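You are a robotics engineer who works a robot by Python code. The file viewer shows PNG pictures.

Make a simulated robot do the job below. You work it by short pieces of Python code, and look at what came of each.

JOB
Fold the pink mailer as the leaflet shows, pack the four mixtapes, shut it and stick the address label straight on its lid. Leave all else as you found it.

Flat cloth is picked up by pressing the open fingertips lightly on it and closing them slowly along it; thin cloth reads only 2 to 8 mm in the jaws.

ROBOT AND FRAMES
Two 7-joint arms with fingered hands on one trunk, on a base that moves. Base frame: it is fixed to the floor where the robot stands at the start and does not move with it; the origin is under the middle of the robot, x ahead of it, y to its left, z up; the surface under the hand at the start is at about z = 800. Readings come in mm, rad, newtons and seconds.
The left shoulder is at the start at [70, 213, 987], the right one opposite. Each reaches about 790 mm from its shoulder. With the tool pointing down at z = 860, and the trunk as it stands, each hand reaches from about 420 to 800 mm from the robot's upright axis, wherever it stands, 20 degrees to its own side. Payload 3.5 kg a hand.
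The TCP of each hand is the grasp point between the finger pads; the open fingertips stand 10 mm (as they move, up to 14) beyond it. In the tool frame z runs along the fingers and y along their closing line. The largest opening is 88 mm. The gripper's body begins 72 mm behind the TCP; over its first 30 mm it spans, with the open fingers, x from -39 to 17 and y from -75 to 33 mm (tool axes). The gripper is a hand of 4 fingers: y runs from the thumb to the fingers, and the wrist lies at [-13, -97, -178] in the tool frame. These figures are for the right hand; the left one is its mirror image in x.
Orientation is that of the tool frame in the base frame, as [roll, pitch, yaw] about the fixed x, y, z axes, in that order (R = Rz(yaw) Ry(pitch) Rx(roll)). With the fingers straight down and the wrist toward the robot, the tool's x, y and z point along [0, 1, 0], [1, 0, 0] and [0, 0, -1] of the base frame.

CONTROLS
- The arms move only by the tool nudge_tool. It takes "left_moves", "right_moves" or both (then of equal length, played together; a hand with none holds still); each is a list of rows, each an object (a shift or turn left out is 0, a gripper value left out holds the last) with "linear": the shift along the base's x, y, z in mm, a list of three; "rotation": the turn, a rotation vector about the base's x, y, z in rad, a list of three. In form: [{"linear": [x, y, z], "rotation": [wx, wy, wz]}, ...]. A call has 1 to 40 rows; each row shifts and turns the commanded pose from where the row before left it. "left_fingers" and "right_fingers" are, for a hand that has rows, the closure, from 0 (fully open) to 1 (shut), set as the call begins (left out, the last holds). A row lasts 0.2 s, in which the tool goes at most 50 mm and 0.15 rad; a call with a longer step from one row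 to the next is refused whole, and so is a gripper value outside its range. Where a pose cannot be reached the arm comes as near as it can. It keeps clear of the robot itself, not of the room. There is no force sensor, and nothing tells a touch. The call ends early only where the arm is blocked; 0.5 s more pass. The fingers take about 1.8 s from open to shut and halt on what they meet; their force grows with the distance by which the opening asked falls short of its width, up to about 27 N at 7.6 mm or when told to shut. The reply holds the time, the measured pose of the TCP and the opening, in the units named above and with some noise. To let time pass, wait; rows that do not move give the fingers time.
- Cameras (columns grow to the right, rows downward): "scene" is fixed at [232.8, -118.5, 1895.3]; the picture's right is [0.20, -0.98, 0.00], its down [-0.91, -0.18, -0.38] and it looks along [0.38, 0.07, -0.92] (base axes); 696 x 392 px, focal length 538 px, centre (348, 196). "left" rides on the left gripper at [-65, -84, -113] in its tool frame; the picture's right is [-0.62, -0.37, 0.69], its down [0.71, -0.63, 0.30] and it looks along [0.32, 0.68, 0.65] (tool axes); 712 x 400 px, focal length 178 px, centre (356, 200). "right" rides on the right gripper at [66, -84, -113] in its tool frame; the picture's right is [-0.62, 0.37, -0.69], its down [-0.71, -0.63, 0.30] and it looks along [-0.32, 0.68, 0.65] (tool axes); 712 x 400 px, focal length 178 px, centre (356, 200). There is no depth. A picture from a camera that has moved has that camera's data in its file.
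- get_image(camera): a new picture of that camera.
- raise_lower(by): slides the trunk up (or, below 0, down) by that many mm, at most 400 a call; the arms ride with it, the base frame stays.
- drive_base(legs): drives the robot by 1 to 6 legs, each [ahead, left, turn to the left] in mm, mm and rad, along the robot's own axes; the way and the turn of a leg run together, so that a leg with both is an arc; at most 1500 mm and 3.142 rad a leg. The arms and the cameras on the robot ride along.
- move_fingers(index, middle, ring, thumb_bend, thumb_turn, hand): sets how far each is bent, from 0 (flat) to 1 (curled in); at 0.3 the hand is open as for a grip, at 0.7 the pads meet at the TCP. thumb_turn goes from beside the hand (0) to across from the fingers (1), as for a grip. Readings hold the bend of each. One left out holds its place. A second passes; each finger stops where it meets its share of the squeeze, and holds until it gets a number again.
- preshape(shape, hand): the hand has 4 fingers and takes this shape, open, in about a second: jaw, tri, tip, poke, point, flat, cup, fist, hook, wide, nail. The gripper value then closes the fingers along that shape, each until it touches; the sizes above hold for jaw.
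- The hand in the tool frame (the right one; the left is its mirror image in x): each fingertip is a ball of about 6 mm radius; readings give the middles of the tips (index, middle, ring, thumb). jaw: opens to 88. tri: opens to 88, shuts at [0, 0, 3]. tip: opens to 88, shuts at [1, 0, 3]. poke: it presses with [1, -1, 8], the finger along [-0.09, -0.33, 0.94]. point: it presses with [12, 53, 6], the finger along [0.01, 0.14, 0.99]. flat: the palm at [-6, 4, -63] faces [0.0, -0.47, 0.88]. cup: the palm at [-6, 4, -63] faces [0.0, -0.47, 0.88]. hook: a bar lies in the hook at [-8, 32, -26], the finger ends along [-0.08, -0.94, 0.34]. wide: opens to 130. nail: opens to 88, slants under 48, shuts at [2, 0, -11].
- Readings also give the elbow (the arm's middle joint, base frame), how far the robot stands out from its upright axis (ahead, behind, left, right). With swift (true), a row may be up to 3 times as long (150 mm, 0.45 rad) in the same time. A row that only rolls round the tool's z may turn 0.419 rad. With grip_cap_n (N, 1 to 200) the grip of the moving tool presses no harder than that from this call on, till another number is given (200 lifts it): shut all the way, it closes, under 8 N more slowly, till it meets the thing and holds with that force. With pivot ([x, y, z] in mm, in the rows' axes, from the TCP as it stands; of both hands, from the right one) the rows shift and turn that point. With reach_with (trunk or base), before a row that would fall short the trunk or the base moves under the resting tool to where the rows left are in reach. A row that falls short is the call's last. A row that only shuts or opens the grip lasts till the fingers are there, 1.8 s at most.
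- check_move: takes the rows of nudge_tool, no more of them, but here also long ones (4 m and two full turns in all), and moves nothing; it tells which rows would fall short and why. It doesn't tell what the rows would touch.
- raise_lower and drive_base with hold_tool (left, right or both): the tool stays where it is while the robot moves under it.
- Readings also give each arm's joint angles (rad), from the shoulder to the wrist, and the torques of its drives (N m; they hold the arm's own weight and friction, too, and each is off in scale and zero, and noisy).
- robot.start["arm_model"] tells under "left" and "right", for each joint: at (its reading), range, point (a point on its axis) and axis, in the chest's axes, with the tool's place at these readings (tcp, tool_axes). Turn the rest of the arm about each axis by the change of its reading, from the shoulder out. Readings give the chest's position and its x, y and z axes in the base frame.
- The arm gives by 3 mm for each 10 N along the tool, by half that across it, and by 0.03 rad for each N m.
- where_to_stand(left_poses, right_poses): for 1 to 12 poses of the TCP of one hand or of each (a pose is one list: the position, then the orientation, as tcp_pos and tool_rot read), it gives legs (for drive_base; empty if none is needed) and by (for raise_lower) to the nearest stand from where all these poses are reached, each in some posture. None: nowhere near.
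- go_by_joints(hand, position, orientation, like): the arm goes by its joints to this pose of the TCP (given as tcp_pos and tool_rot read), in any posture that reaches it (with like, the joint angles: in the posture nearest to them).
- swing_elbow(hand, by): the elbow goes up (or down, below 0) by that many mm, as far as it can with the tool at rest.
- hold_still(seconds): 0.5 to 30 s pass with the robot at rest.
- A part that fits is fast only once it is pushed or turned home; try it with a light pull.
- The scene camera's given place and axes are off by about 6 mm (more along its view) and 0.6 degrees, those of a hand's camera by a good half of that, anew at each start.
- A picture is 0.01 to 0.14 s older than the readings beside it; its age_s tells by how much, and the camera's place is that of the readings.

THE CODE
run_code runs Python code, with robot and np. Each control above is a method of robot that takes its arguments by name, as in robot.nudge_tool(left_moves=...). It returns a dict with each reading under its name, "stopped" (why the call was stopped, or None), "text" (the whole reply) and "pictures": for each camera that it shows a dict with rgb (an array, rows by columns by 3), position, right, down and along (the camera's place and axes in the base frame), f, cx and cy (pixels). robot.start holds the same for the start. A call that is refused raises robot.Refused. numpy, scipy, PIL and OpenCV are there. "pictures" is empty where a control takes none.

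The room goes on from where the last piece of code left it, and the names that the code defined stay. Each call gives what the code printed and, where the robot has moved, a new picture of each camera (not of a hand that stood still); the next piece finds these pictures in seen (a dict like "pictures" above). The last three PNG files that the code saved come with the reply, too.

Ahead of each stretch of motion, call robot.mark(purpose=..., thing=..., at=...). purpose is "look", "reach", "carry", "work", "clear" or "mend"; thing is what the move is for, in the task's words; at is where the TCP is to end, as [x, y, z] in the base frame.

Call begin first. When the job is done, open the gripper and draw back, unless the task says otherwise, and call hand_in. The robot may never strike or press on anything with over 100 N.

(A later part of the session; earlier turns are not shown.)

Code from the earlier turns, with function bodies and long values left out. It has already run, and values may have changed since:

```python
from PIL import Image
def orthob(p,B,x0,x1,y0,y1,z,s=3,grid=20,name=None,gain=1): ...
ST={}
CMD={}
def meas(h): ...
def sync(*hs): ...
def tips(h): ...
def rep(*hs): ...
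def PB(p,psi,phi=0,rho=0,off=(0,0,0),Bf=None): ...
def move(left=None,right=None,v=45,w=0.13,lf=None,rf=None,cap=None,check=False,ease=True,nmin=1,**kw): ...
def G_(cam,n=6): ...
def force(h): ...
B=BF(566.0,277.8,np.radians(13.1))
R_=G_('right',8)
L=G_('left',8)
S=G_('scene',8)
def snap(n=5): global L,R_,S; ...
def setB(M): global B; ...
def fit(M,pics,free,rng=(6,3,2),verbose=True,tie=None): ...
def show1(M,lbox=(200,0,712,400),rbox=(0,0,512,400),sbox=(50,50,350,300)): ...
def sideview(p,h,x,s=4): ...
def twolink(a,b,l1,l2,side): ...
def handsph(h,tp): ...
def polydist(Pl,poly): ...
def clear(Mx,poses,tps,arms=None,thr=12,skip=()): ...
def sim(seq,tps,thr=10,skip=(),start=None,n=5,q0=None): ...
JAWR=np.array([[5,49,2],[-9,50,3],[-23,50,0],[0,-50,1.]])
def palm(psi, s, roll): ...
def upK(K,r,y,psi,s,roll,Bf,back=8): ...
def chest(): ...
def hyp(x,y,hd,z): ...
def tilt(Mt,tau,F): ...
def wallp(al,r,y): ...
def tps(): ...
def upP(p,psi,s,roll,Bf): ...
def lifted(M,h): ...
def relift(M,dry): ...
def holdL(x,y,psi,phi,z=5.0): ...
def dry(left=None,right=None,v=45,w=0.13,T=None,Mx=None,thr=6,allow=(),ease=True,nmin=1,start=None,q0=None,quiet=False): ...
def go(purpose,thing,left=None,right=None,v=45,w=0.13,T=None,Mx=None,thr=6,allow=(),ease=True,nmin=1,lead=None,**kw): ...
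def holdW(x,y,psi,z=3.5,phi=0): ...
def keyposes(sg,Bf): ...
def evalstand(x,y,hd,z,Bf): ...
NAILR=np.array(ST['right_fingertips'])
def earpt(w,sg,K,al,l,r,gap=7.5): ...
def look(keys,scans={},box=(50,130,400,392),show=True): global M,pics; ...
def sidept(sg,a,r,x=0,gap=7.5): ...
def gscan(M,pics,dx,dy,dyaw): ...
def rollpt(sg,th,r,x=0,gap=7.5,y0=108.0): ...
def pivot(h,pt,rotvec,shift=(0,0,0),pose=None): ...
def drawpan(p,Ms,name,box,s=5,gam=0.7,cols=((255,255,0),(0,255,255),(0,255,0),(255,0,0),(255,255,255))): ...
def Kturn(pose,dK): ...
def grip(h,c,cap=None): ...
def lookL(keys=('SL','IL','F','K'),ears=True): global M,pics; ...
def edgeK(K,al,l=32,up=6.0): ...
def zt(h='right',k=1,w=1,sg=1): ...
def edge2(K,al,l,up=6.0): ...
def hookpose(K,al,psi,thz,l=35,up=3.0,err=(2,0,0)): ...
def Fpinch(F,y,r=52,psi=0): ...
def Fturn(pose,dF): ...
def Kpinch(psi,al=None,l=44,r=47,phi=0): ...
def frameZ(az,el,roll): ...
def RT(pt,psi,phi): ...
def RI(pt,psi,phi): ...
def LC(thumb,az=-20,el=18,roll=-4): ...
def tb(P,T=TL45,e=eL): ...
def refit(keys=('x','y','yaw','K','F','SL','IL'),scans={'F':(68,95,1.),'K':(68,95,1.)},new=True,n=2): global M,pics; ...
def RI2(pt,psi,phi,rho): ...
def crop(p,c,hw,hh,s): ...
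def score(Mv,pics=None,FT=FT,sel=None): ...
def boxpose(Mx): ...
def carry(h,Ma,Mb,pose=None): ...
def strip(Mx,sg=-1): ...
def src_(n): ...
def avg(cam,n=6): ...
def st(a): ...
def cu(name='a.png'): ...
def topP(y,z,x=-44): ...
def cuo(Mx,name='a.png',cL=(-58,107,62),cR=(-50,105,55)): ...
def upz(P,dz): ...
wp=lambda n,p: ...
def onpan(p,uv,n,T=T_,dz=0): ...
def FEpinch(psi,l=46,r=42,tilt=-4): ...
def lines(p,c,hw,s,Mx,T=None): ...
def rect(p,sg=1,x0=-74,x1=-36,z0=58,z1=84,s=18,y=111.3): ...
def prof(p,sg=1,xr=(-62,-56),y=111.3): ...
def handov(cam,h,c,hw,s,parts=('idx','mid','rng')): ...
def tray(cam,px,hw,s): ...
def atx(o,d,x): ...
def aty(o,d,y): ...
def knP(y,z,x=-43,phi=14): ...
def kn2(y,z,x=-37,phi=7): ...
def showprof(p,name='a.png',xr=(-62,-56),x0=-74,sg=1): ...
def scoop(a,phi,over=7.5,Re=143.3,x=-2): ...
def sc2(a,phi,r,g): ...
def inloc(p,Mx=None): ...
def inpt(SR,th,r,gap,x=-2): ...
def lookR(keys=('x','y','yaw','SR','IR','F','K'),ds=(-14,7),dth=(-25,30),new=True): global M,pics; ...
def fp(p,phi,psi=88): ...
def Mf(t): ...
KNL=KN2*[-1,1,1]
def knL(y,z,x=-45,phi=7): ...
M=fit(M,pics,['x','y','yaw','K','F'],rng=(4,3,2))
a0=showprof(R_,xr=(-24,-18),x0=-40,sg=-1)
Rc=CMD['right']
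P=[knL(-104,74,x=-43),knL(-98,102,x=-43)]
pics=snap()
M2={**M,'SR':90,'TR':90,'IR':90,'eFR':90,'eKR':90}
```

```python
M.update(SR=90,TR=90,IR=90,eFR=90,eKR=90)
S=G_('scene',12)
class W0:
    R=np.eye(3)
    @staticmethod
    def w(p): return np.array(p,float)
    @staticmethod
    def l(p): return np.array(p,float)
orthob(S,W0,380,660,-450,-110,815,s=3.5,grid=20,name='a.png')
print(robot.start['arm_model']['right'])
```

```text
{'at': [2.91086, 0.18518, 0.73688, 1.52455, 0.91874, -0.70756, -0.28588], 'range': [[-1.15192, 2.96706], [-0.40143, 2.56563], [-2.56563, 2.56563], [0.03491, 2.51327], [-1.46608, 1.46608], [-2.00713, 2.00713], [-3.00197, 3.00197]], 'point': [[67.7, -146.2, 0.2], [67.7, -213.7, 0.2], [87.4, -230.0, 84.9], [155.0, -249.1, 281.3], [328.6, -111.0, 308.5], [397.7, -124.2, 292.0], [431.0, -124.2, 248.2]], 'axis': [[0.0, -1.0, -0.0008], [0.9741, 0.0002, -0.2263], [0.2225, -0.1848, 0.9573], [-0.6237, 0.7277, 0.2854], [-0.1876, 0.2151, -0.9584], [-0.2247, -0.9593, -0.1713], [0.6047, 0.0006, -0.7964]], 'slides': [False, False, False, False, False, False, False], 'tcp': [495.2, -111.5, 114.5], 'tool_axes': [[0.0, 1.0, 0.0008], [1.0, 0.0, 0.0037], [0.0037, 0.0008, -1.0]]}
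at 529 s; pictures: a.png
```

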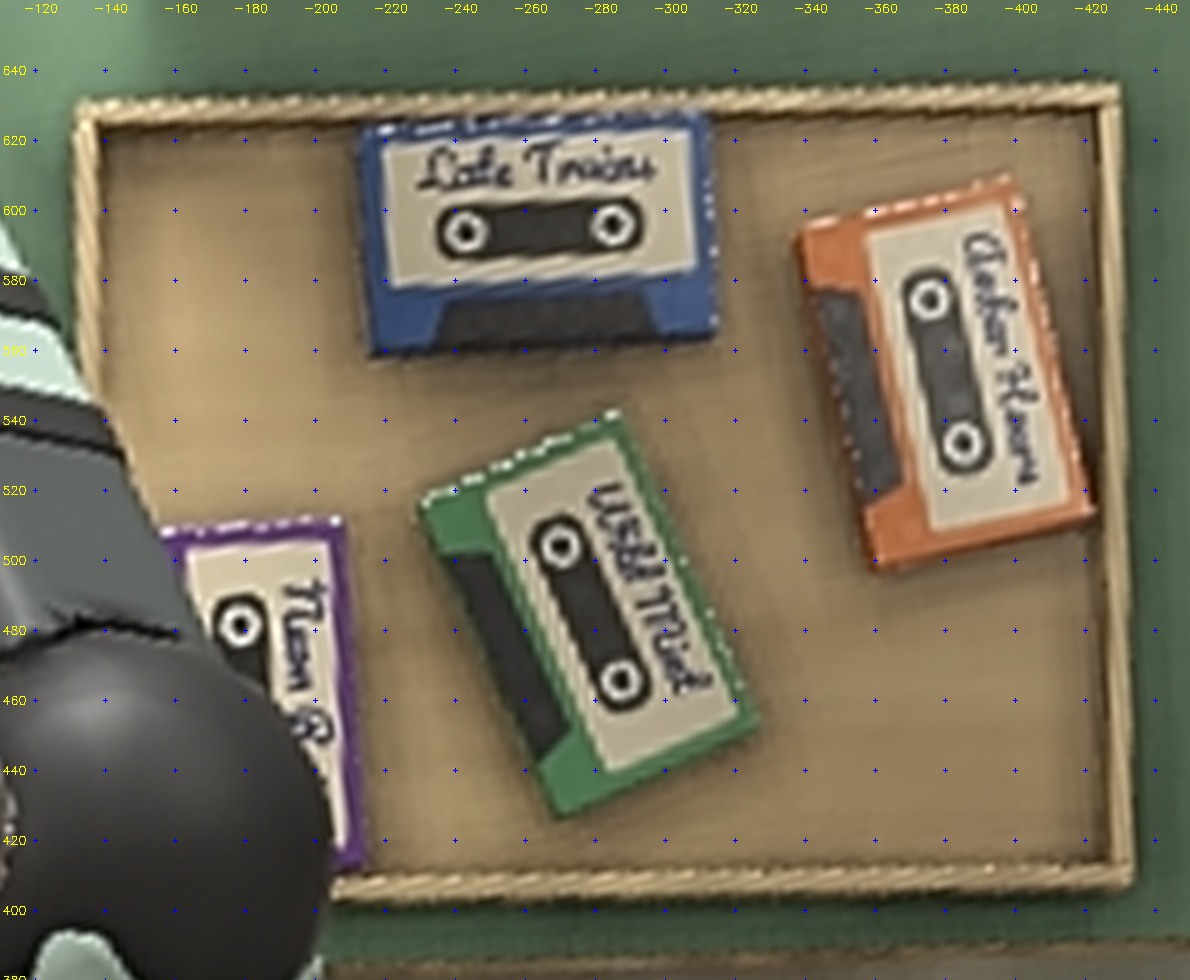

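```python
R0=CMD['right']
LP=[PB((-58,-50,108),-86,8),PB((-70,20,128),-78,9),PB((-80,90,138),-68,10),PB((-85,140,140),-60,10)]
RP=[upz(R0,4),(B.w((7,-112,55)),R0[1]),PB((5,-116,100),90,6),PB((0,-150,135),94,4)]
T60=JAWR.copy(); T60[:,1]*=0.8
go('clear','pink mailer',left=LP,right=RP,v=40,T={'right':T60},rf=0.15,cap=25,allow=('l.rng/r.','l.mid/r.'))
rep()
pics=snap(); refit(keys=('x','y','yaw','K','F'),scans={},new=False)
show1(M,sbox=(130,110,400,330))
```

```text
7 rows; margins {'left': (0.55, 7), 'right': (0.77, 2)} end q {'l': [2.4, 0.8, 0.6, 1.8, 0.2, -0.6, -1.4], 'r': [2.2, 0.4, 0.5, 1.2, -0.2, -1.1, -1.4]} 
  BAD {} 
  near {}
7 rows; every row is in reach
left tcp [-85.5 141.6 135.8] err [-0.5  1.6 -4.2] rot [-0.004 -0.003 -0.001] gap 87.6 bend [0.3, 0.93, 0.95, 0.3, 0.97]
   tips [[-61.5, 99.1, 142.9], [-84.6, 153.7, 174.0], [-74.3, 164.3, 180.5], [-110.3, 183.9, 126.2]] 
   tool [[-0.4, 49.2, 1.7], [6.8, -3.1, -39.4], [21.0, -5.9, -46.5], [-0.3, -50.0, 0.7]] 
   q [2.435, 0.74, 0.527, 1.763, 0.113, -0.564, -1.363] tq [10.13, -7.22, 3.65, -2.44, -0.95, 0.21, 0.03]
right tcp [   0.2 -152.5  130.3] err [ 0.2 -2.5 -4.7] rot [ 0.003 -0.003 -0.   ] gap 76.1 bend [0.36, 0.37, 0.36, 0.35, 0.98]
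   tips [[-7.5, -108.7, 130.0], [7.4, -108.3, 130.6], [20.2, -107.3, 134.8], [2.5, -196.1, 124.5]] 
   tool [[4.6, 44.1, 3.5], [-10.3, 43.5, 2.9], [-23.1, 43.9, -1.2], [0.7, -44.0, 2.6]] 
   q [2.168, 0.419, 0.508, 1.173, -0.159, -1.087, -1.431] tq [15.74, -1.26, 3.77, -4.16, -0.63, 0.05, 0.0]
fit {'x': '553.3±0.1', 'y': '224.2±0.1', 'yaw': '4.9±0.1', 'K': '89.6±0.1', 'F': '91.0±0.2'} n [207, 384, 265] med 0.47
at 532 s; pictures: scene, right, left, s.png, h.png
```

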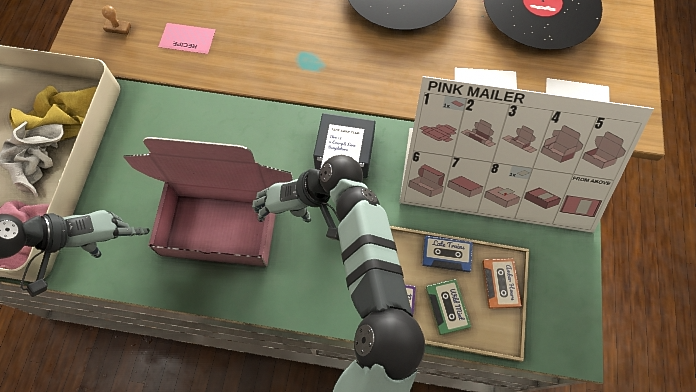

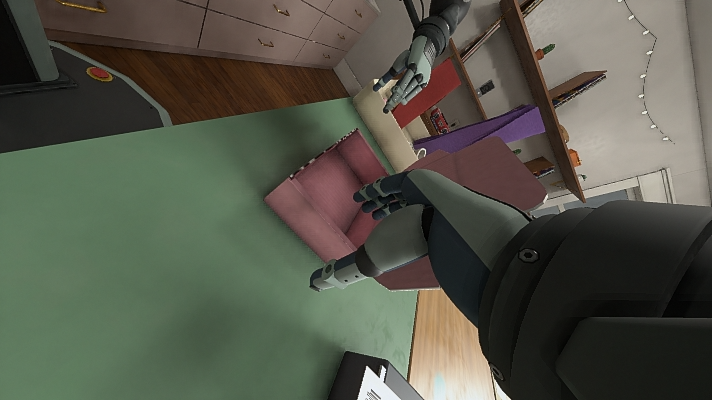

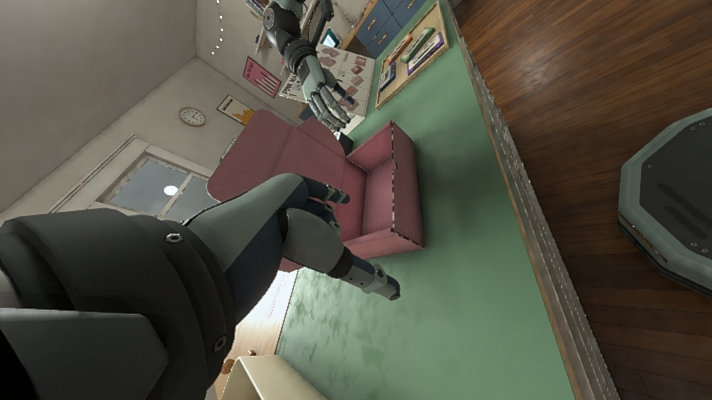

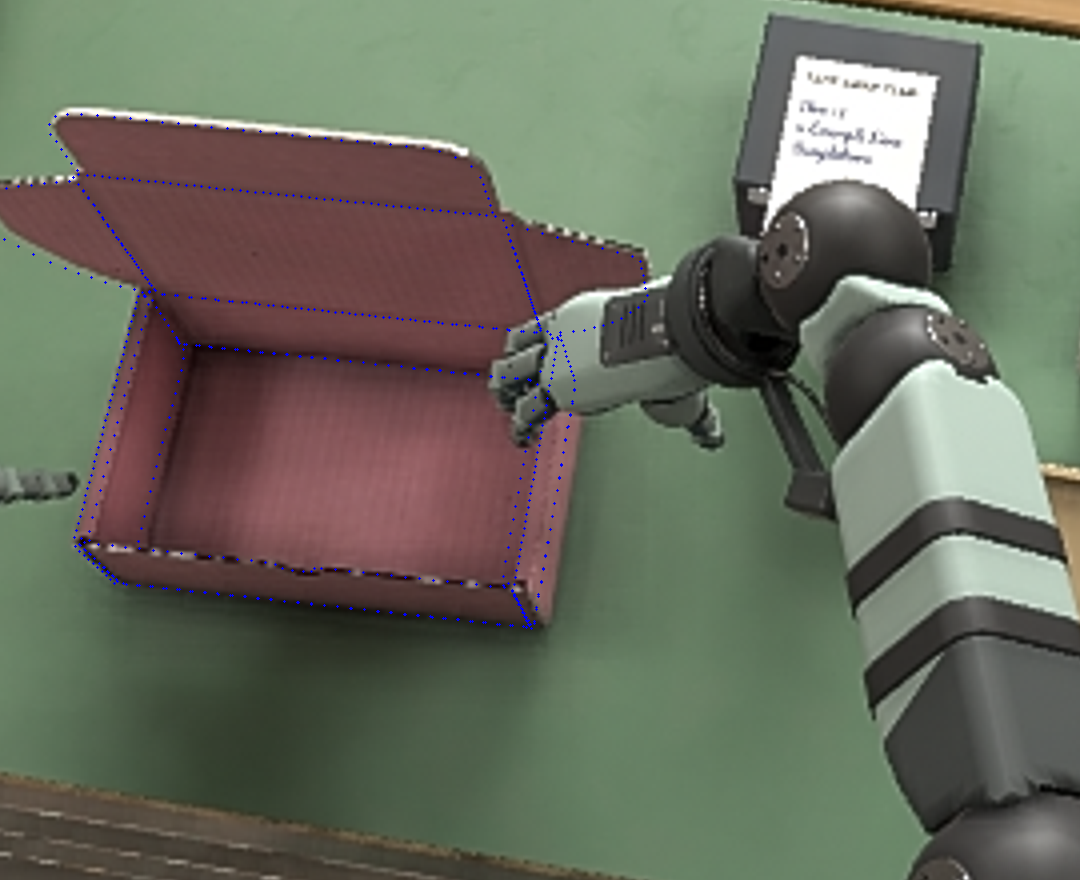

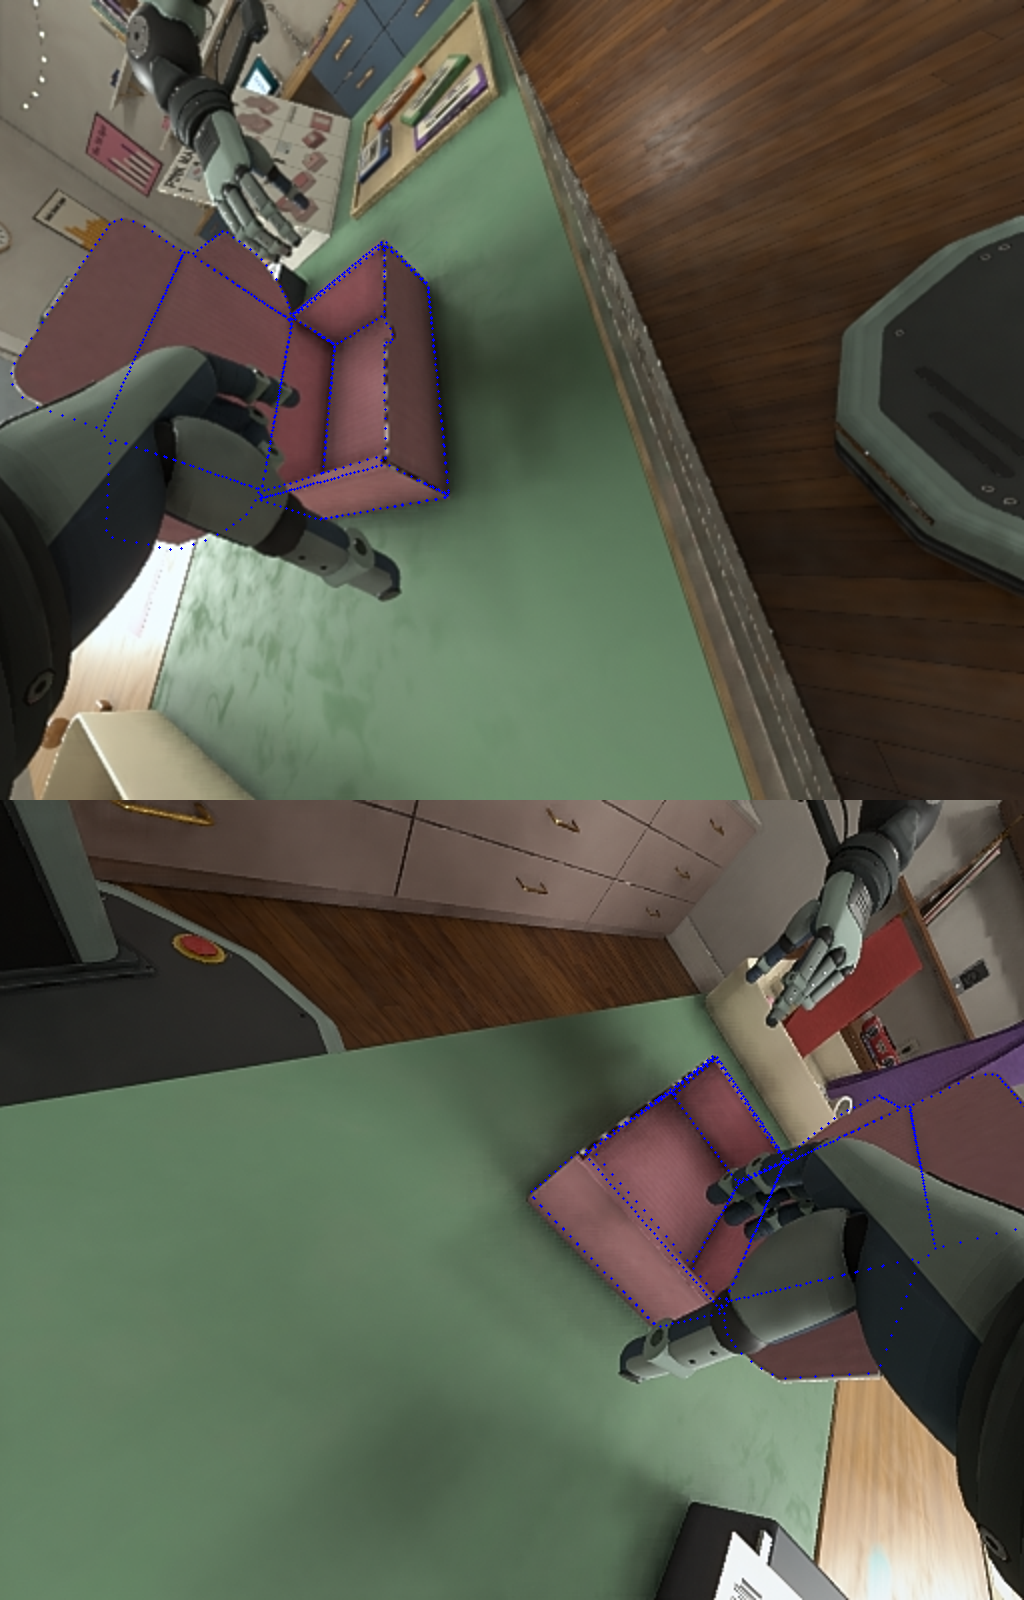

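```python
pics=snap(12)
a=crop(L,B.w((0,-105,40)),45,45,8); b=crop(R_,B.w((0,105,40)),45,45,8); c=crop(R_,B.w((-10,-110,40)),60,60,6)
Image.fromarray(np.hstack([st(a),st(b)])).save('a.png'); Image.fromarray(np.hstack([st(c),st(crop(L,B.w((-20,110,40)),60,60,6))])).save('b.png')
Image.fromarray(st(crop(S,B.w((0,0,40)),80,55,8))).save('c.png')
```

```text
at 532 s; pictures: a.png, b.png, c.png
```

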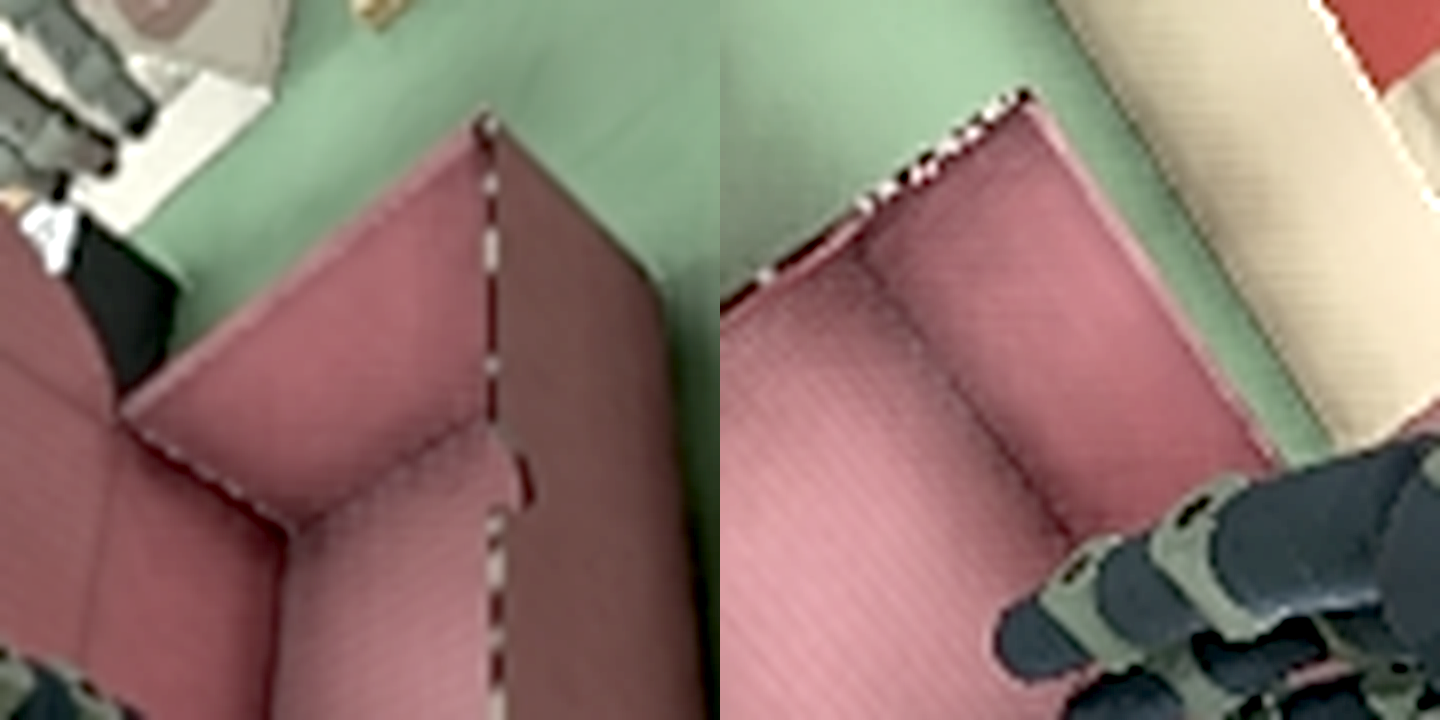

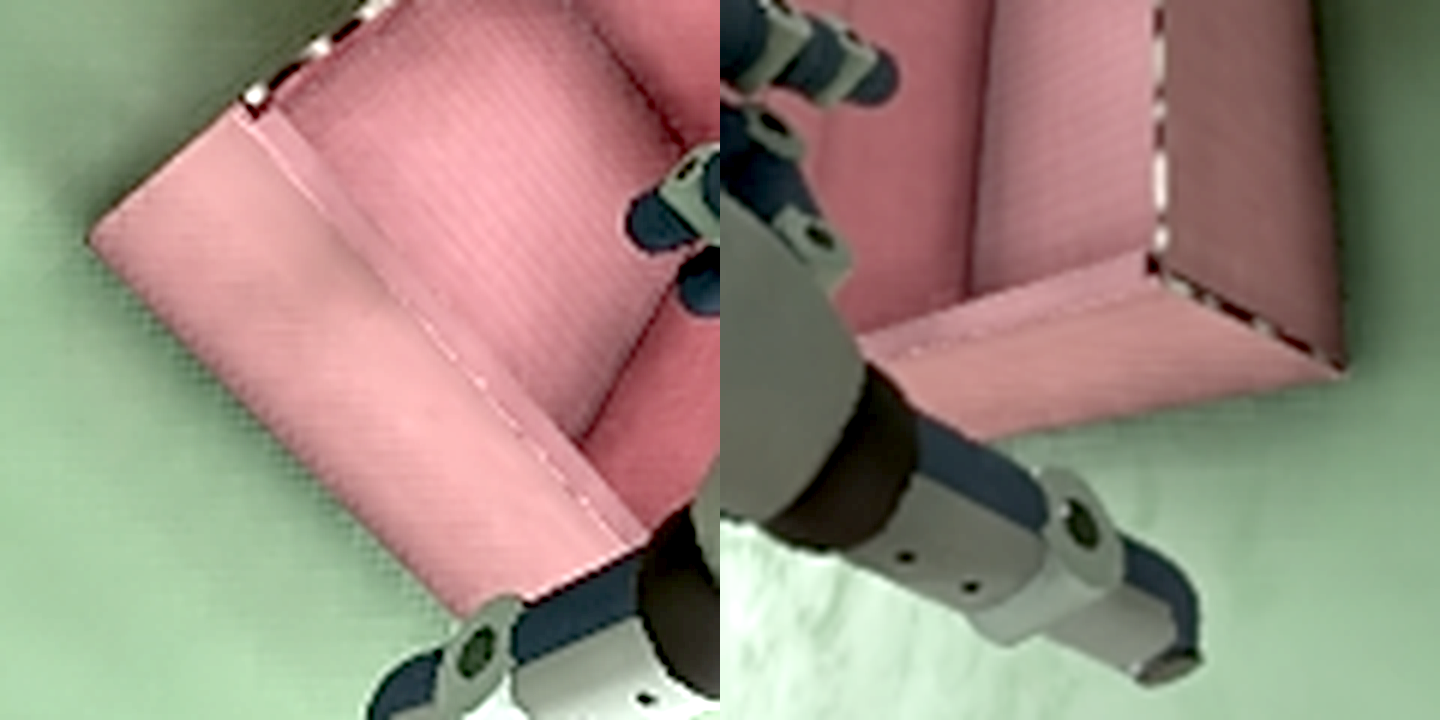

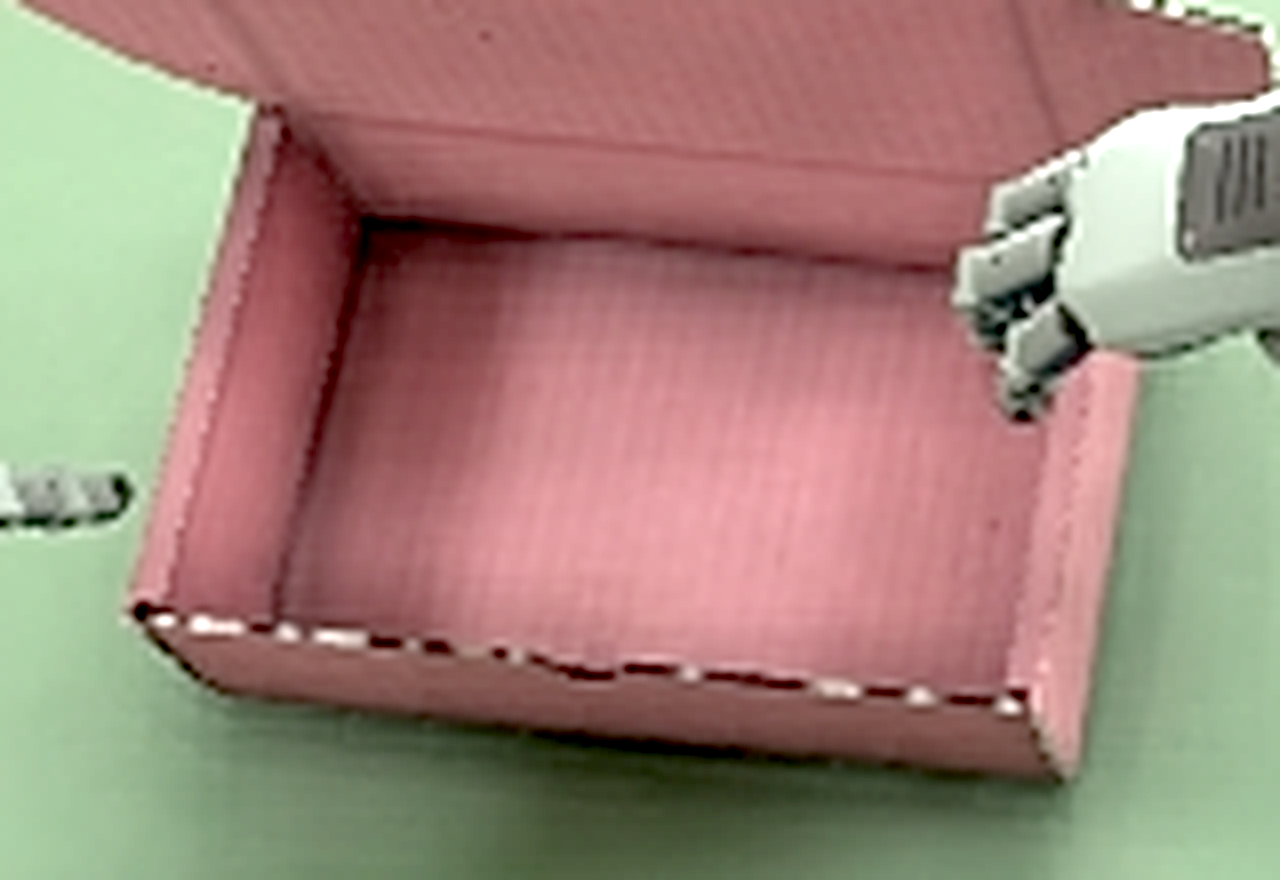

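```python
M['y']=222.2; setB(M)
def PW(p,psi,phi=0,rho=0,off=(0,0,0)): return PB(p,psi,phi,rho,off,Bf=W0)
TP={'green':[486,-278.5,24.7],'orange':[553,-380,13.5],'blue':[594,-264,93.0],'purple':[462,-179,4]}
def tapeP(n,z,dl=0,dw=0,ends=False):
    x,y,a=TP[n]; u=np.array([np.cos(np.radians(a)),np.sin(np.radians(a))]); w=np.array([-u[1],u[0]])
    c=np.array([x,y])+dl*u+dw*w
    return PW((c[0],c[1],z),a if ends else a+90,off=(-5,0,0))
RP=[PW((530,-100,925),106,2),tapeP('green',868)]
ok=dry(right=RP,v=48)[0]
if ok:
    go('reach','green mixtape',right=RP,v=48)
    rep('right'); pics=snap(8)
    a=orthob(R_,W0,380,660,-450,-110,815,s=3.5,grid=20,name='a.png'); b=orthob(S,W0,380,660,-450,-110,815,s=3.5,grid=20,name='b.png')
```

```text
9 rows; margins {'right': (0.46, 9)} end q {'r': [2.3, 0.8, -0.2, 1.0, -0.6, -1.6, -1.9]} 
  BAD {} 
  near {}
9 rows; margins {'right': (0.46, 9)} end q {'r': [2.3, 0.8, -0.2, 1.0, -0.6, -1.6, -1.9]} 
  BAD {} 
  near {}
9 rows; every row is in reach
right tcp [-114.1 -497.4   60.5] err [ 0.2 -2.5 -7.5] rot [0.004 0.005 0.004] gap 76.1 bend [0.36, 0.37, 0.36, 0.35, 0.98]
   tips [[-133.6, -457.5, 57.3], [-119.4, -453.0, 57.8], [-108.0, -448.3, 61.2], [-99.7, -539.0, 57.7]] 
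   tool [[4.6, 44.1, 3.5], [-10.3, 43.5, 2.9], [-22.6, 44.0, -0.5], [0.7, -44.0, 2.6]] 
   q [2.292, 0.824, -0.182, 1.084, -0.393, -1.525, -2.117] tq [11.87, -7.98, 2.03, -4.35, -0.42, -0.21, 0.01]
at 534 s; pictures: scene, right, a.png, b.png
```

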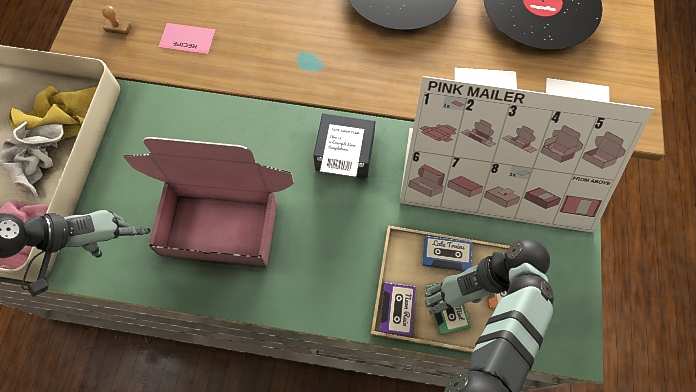

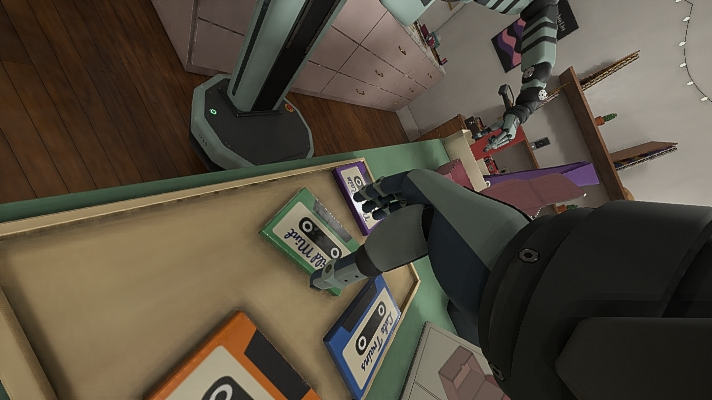

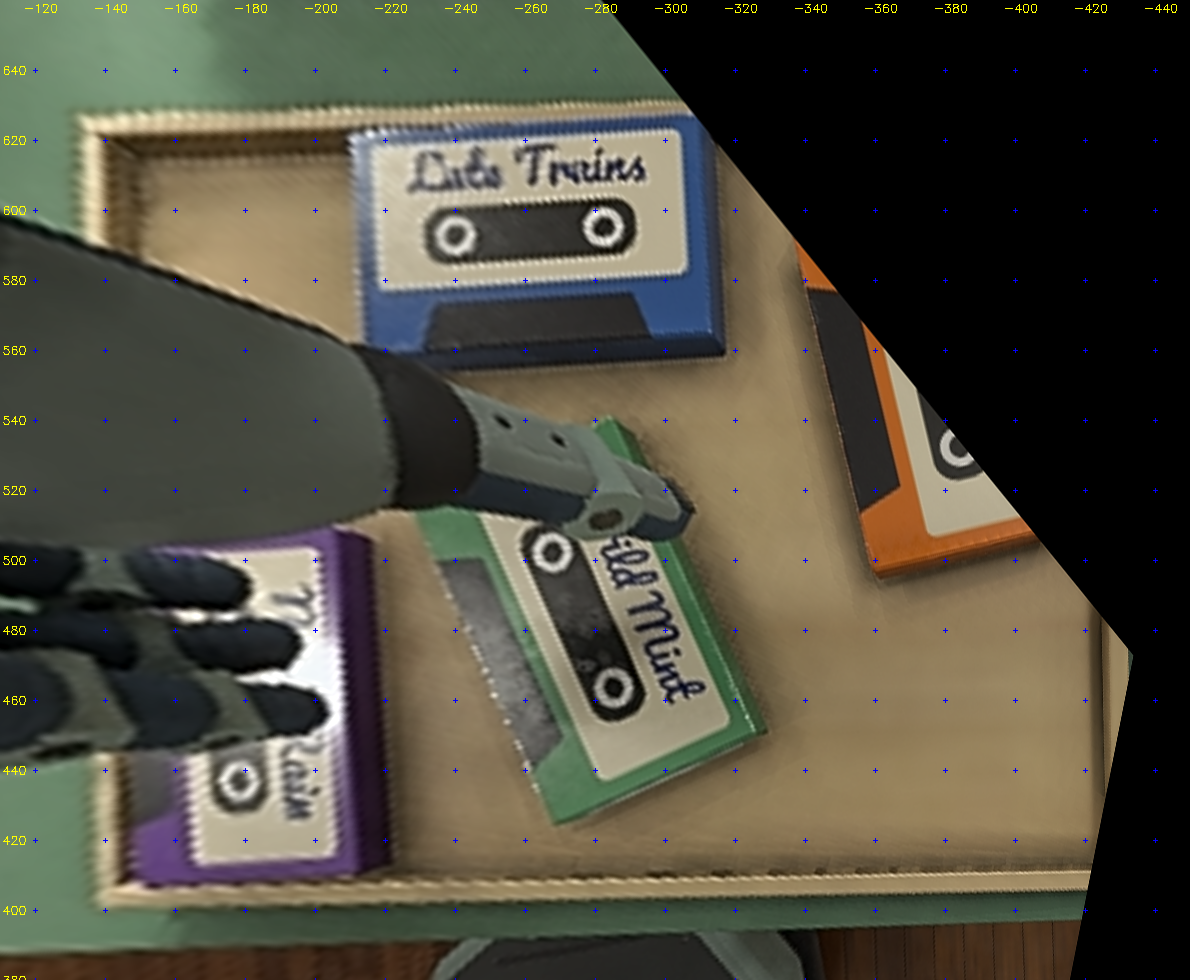

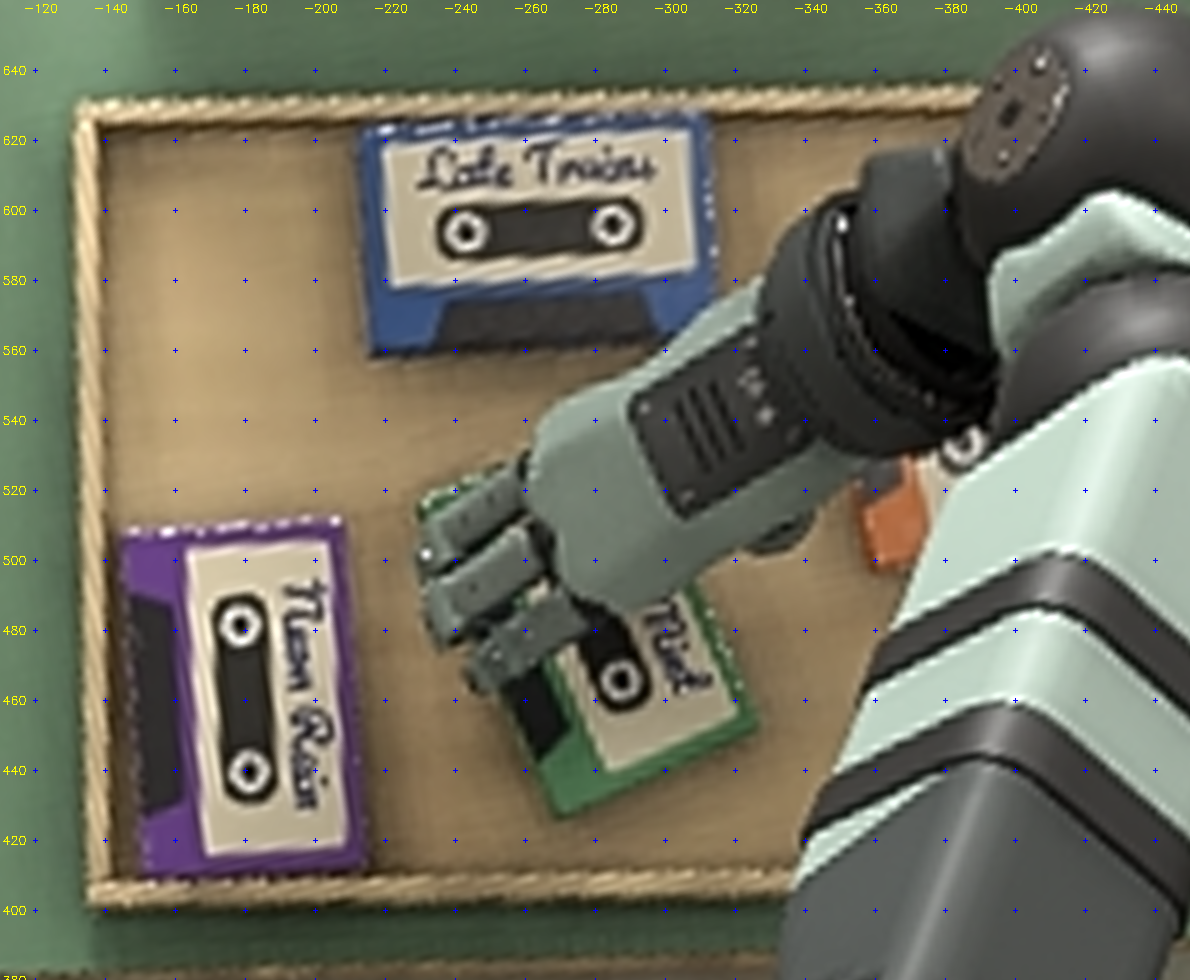

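```python
print(R_['position'],ST['chest position'],meas('right')[0],CMD['right'][0])
def o2w(u,v,z=815): return np.array([660-v/3.5,-110-u/3.5,z])
def tri2(a,b):
    A=[];bb=[]
    for p,w in ((S,o2w(*a)),(R_,o2w(*b))):
        o=np.array(p['position']); d=(w-o)/np.linalg.norm(w-o); P=np.eye(3)-np.outer(d,d); A.append(P); bb.append(P@o)
    return np.linalg.lstsq(np.vstack(A),np.concatenate(bb),rcond=None)[0].round(1)
for a,b in (((561,546),(552,552)),((621,680),(614,688)),((250,772),(238,781)),((466,231),(455,235)),((613,225),(604,227))): print(tri2(a,b))
o=np.array(R_['position'])
for t,b in (((345,700),(386,700)),):
    T_=o+(o2w(*t)-o)*(o[2]-817.8)/(o[2]-815); print(T_, o[2]-(o[2]-815)*(T_[1]-o[1])/(o2w(*b)[1]-o[1]))
Image.fromarray(np.hstack([st(crop(R_,(470,-200,812),35,45,8)),st(crop(R_,(570,-300,812),45,45,8))])).save('a.png')
```

```text
[ 458.44598849 -385.48295826  973.65206672] [-29.3, 102.0, 1049.8] [ 481.9 -283.1  860.5] [ 481.45745911 -280.58933537  868.        ]
[ 502.4 -269.8  818. ]
[ 464.2 -287.1  818.1]
[ 438.  -181.4  817.9]
[ 592.1 -242.3  817.4]
[ 594.2 -284.3  817.2]
[ 459.97257374 -211.69368404  817.8       ] 806.7483892423504
at 534 s; pictures: a.png
```

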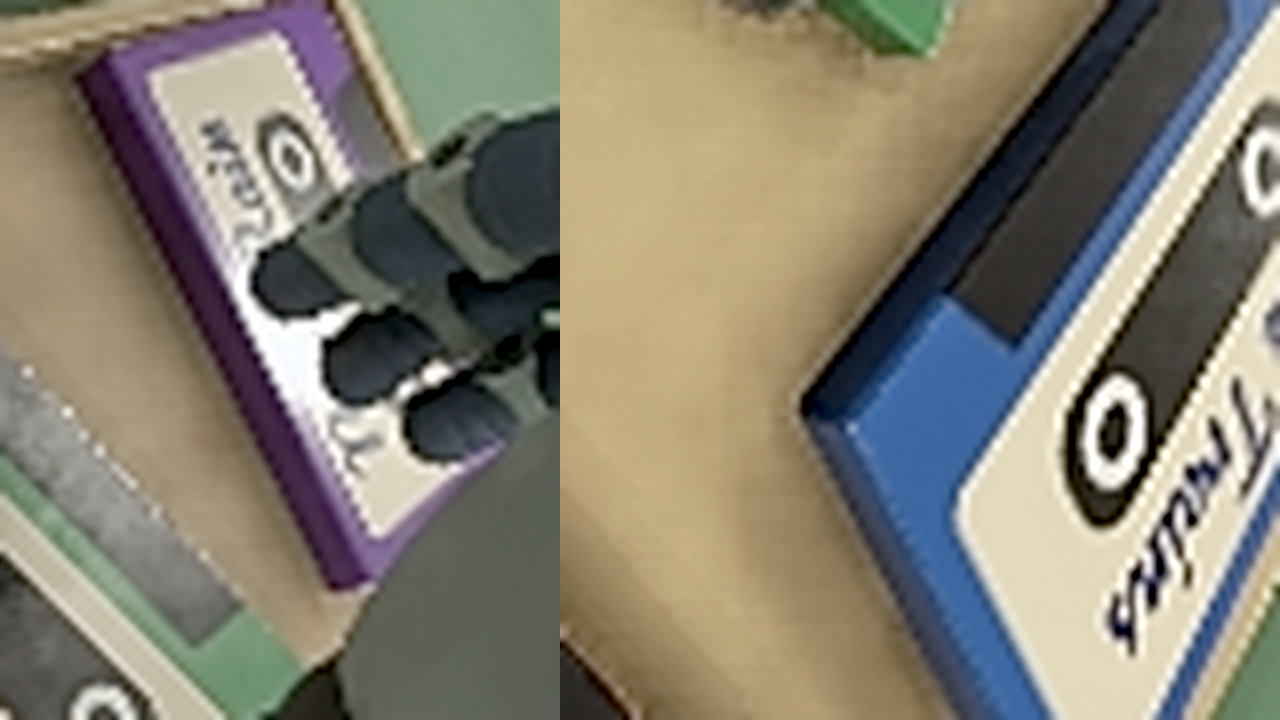

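```python
TP={'green':[483.5,-278.8,24.7],'orange':[551,-379.5,13.0],'blue':[592,-264,93.0],'purple':[459.5,-179,4]}
sync('right')
go('reach','green mixtape',right=[tapeP('green',835),tapeP('green',818)],v=[25,14],allow=('/tray',))
p,R=meas('right'); print(p,CMD['right'][0],force('right')[0])
robot.mark(purpose='reach',thing='green mixtape',at=[float(a) for a in p])
grip('right',1.0,16)
p,R=meas('right'); print(p,ST['right_finger_gap'],tips('right').round(1),force('right')[0])
```

```text
3 rows; margins {'right': (0.53, 1)} end q {'r': [2.1, 0.8, -0.2, 1.0, -0.6, -1.4, -2.0]} 
  BAD {} 
  near {'r.thumb/tray': (-7, 3), 'r.idx/tray': (-6, 2), 'r.mid/tray': (-6, 3), 'r.rng/tray': (-6, 3)}
3 rows; every row is in reach
[ 479.  -279.5  822.6] [ 478.95745911 -280.88933537  818.        ] [-0.9  0.9 -1.6]
[ 478.1 -280.5  823.4] 59.4 [[ 459.5 -253.1  819.9]
 [ 473.1 -246.3  820.2]
 [ 486.5 -244.1  823.1]
 [ 493.3 -314.4  820.7]] [-0.7  0.7 -0.1]
at 537 s; pictures: scene, right
```

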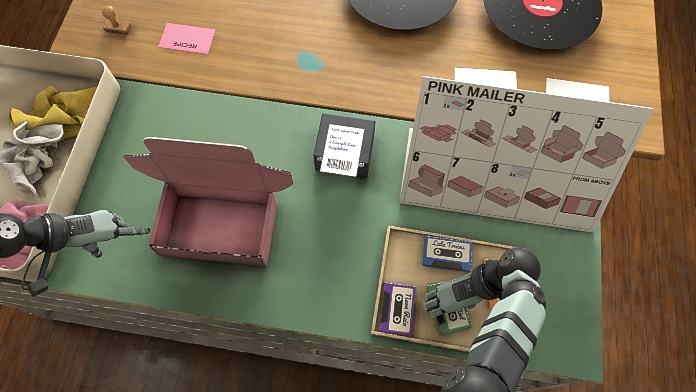

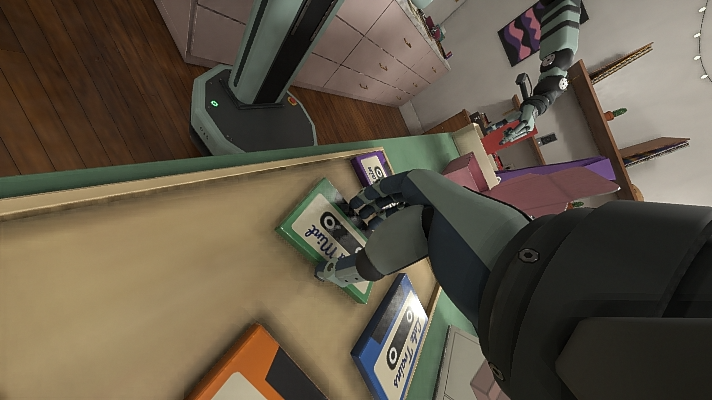

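```python
CMD['right']=(CMD['right'][0]+np.array([-0.4,2.5,7.5]),CMD['right'][1])
P=tapeP('green',819)
robot.mark(purpose='mend',thing='green mixtape',at=[float(a) for a in P[0].round(1)])
grip('right',0.17,20)
move(right=[P],v=10)
print(meas('right')[0],CMD['right'][0],force('right')[0],ST['right_finger_gap'])
grip('right',1.0,16)
p,R=meas('right'); print(p,ST['right_finger_gap'],tips('right').round(1),force('right')[0])
```

```text
[ 478.1 -282.4  814.9] [ 478.95745911 -280.88933537  819.        ] [-0.7  1.1 -0.2] 74.2
[ 478.1 -282.4  814.8] 61.0 [[ 459.1 -253.7  811.3]
 [ 472.2 -248.   811.3]
 [ 485.  -242.2  814.5]
 [ 494.8 -318.7  811.2]] [-1.1  1.  -1. ]
at 540 s; pictures: scene, right
```

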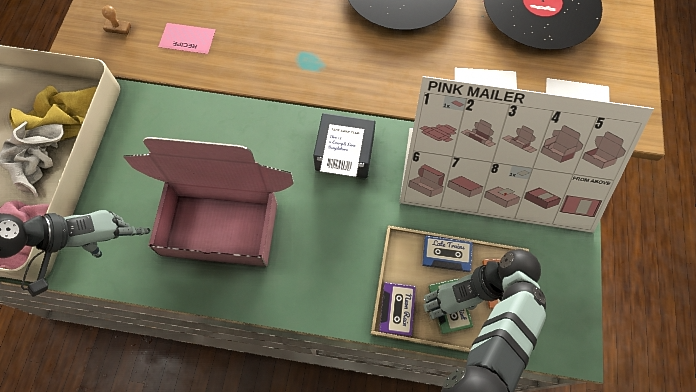

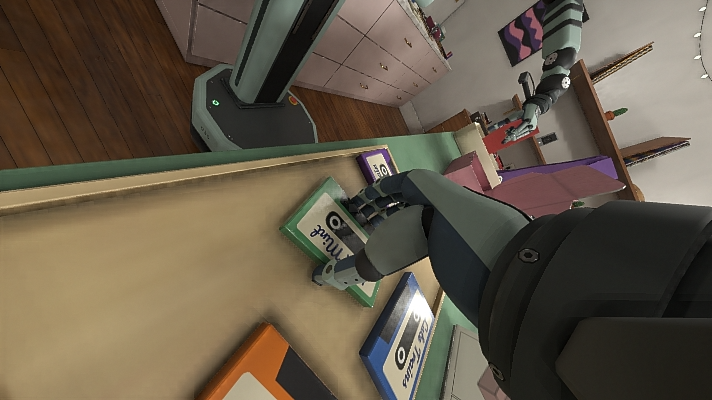

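```python
TG=np.array(ST['right_fingertips'])
def inbox(z,x=7,y=0): return PB((x,y,z),90,off=(-5,0,0))
def carry_path(zend):
    p,R=CMD['right']
    return [(p+np.array([0,2,32]),R),PB((-50,-330,105),100,off=(-5,0,0)),PB((-10,-130,112),91,off=(-5,0,0)),inbox(100,3,-12),inbox(max(55,zend+18)),inbox(zend)]
go('carry','green mixtape',right=carry_path(17),v=[25,48,48,42,32,18],allow=('/tray',))
rep('right'); print(force('right')[0])
pics=snap(); Image.fromarray(np.hstack([st(crop(L,B.w((0,0,20)),60,60,6)),st(crop(R_,B.w((0,0,20)),90,90,4))])).save('a.png')
```

```text
20 rows; margins {'right': (0.41, 20)} end q {'r': [1.9, 0.0, 0.5, 0.9, -0.2, -0.8, -1.2]} 
  BAD {} 
  near {'r.thumb/tray': (-2, 1), 'r.idx/tray': (-1, 1), 'r.mid/tray': (-1, 1), 'r.rng/tray': (2, 1)}
20 rows; every row is in reach
right tcp [ 0.4 -1.7 13.6] err [-1.6 -1.7 -3.4] rot [-0.007 -0.002 -0.002] gap 58.6 bend [0.45, 0.45, 0.45, 0.42, 0.99]
   tips [[-4.6, 31.1, 10.5], [9.7, 31.2, 10.8], [23.4, 31.9, 13.2], [0.5, -40.5, 11.0]] 
   tool [[5.0, 32.8, 2.9], [-9.3, 33.0, 2.6], [-23.0, 33.7, 0.2], [-0.2, -38.7, 2.9]] 
   q [1.892, 0.028, 0.518, 0.99, -0.176, -0.787, -1.227] tq [17.45, 1.01, 3.25, -4.72, -0.77, 0.11, -0.04]
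[-0.   0.2 -1.8]
at 545 s; pictures: scene, right, a.png
```

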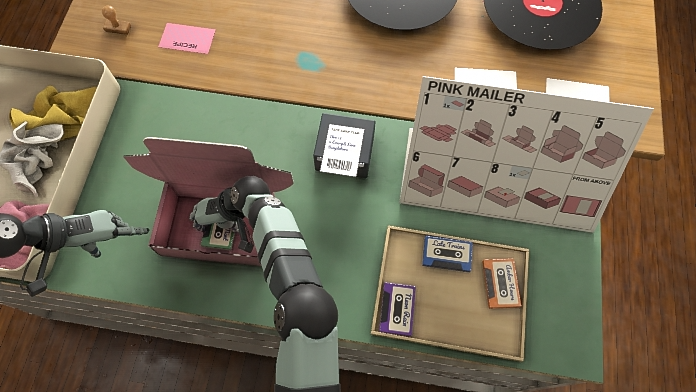

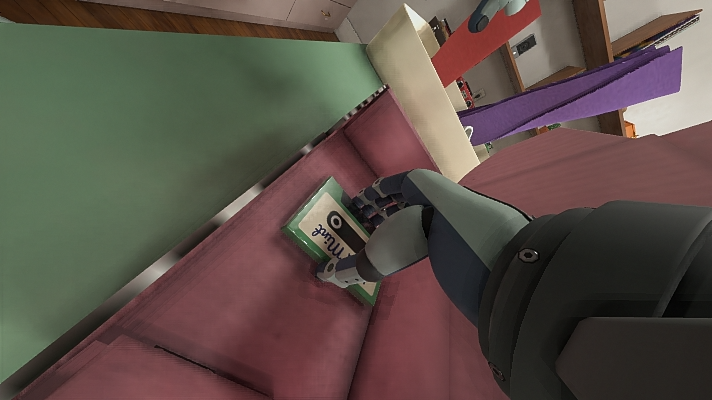

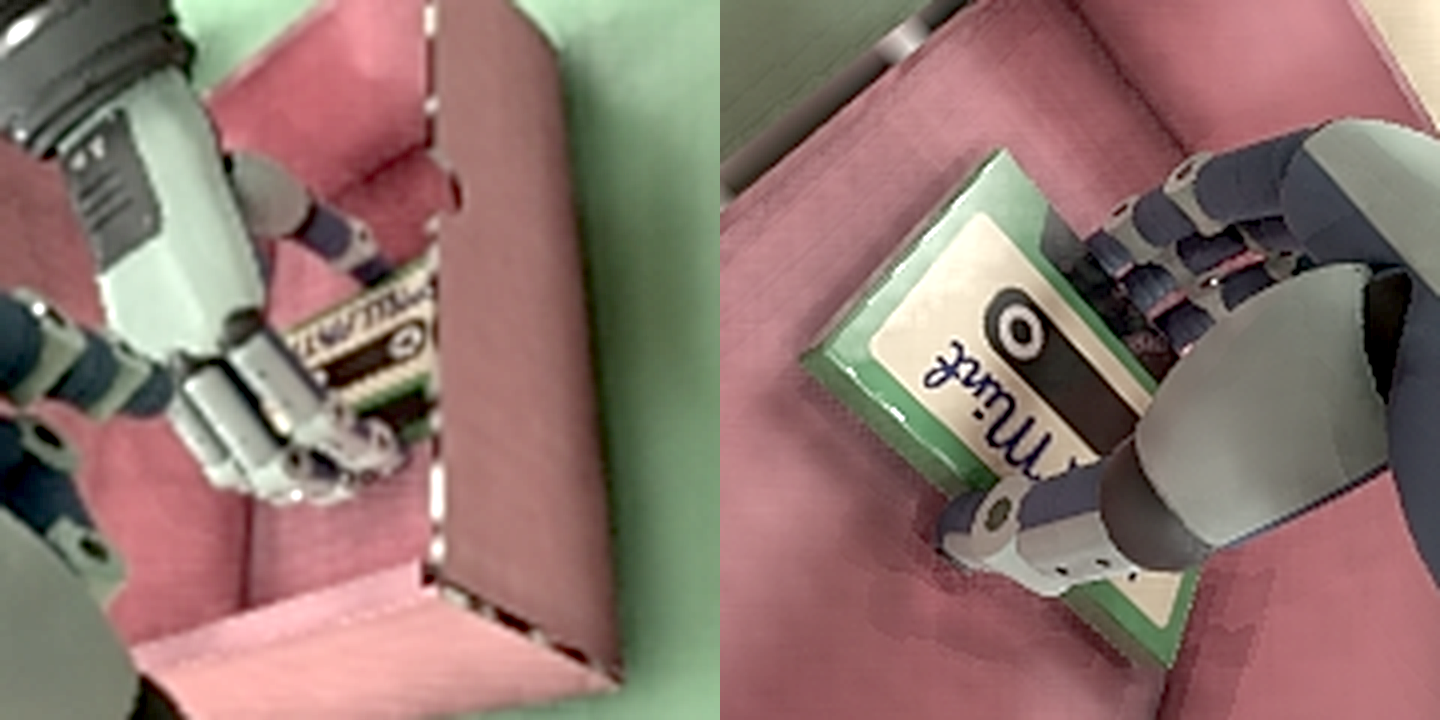

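```python
P=inbox(15)
robot.mark(purpose='carry',thing='green mixtape',at=[float(a) for a in P[0].round(1)])
move(right=[P],v=10)
robot.mark(purpose='clear',thing='green mixtape',at=[float(a) for a in P[0].round(1)])
grip('right',0.12,20)
def back_path(P1):
    return [inbox(max(60,B.l(CMD['right'][0])[2]+20),3),inbox(100,-2,-20),PB((-20,-150,110),90,off=(-5,0,0)),P1]
go('reach','purple mixtape',right=back_path(tapeP('purple',850,dw=-9)),v=[35,42,48,48],allow=('/tray',))
print(meas('right')[0],CMD['right'][0],ST['right_finger_gap'],tips('right').round(1))
pics=snap(8)
a=orthob(R_,W0,390,530,-260,-110,817.8,s=5,grid=10); b=orthob(S,W0,390,530,-260,-110,817.8,s=5,grid=10)
Image.fromarray(np.hstack([a,b])).save('a.png')
Image.fromarray(np.hstack([st(crop(R_,tips('right')[1],40,40,9)),st(crop(L,B.w((0,0,20)),60,60,6))])).save('b.png')
```

```text
13 rows; margins {'right': (0.4, 13)} end q {'r': [2.6, 0.7, -0.3, 1.6, -0.4, -1.0, -1.8]} 
  BAD {} 
  near {}
13 rows; every row is in reach
[ 452.3 -188.   844.7] [ 455.13998801 -188.32685882  850.        ] 76.7 [[ 443.9 -143.3  841.8]
 [ 457.5 -141.4  841.7]
 [ 472.1 -141.8  844.6]
 [ 455.5 -233.8  842.7]]
at 550 s; pictures: scene, right, a.png, b.png
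```

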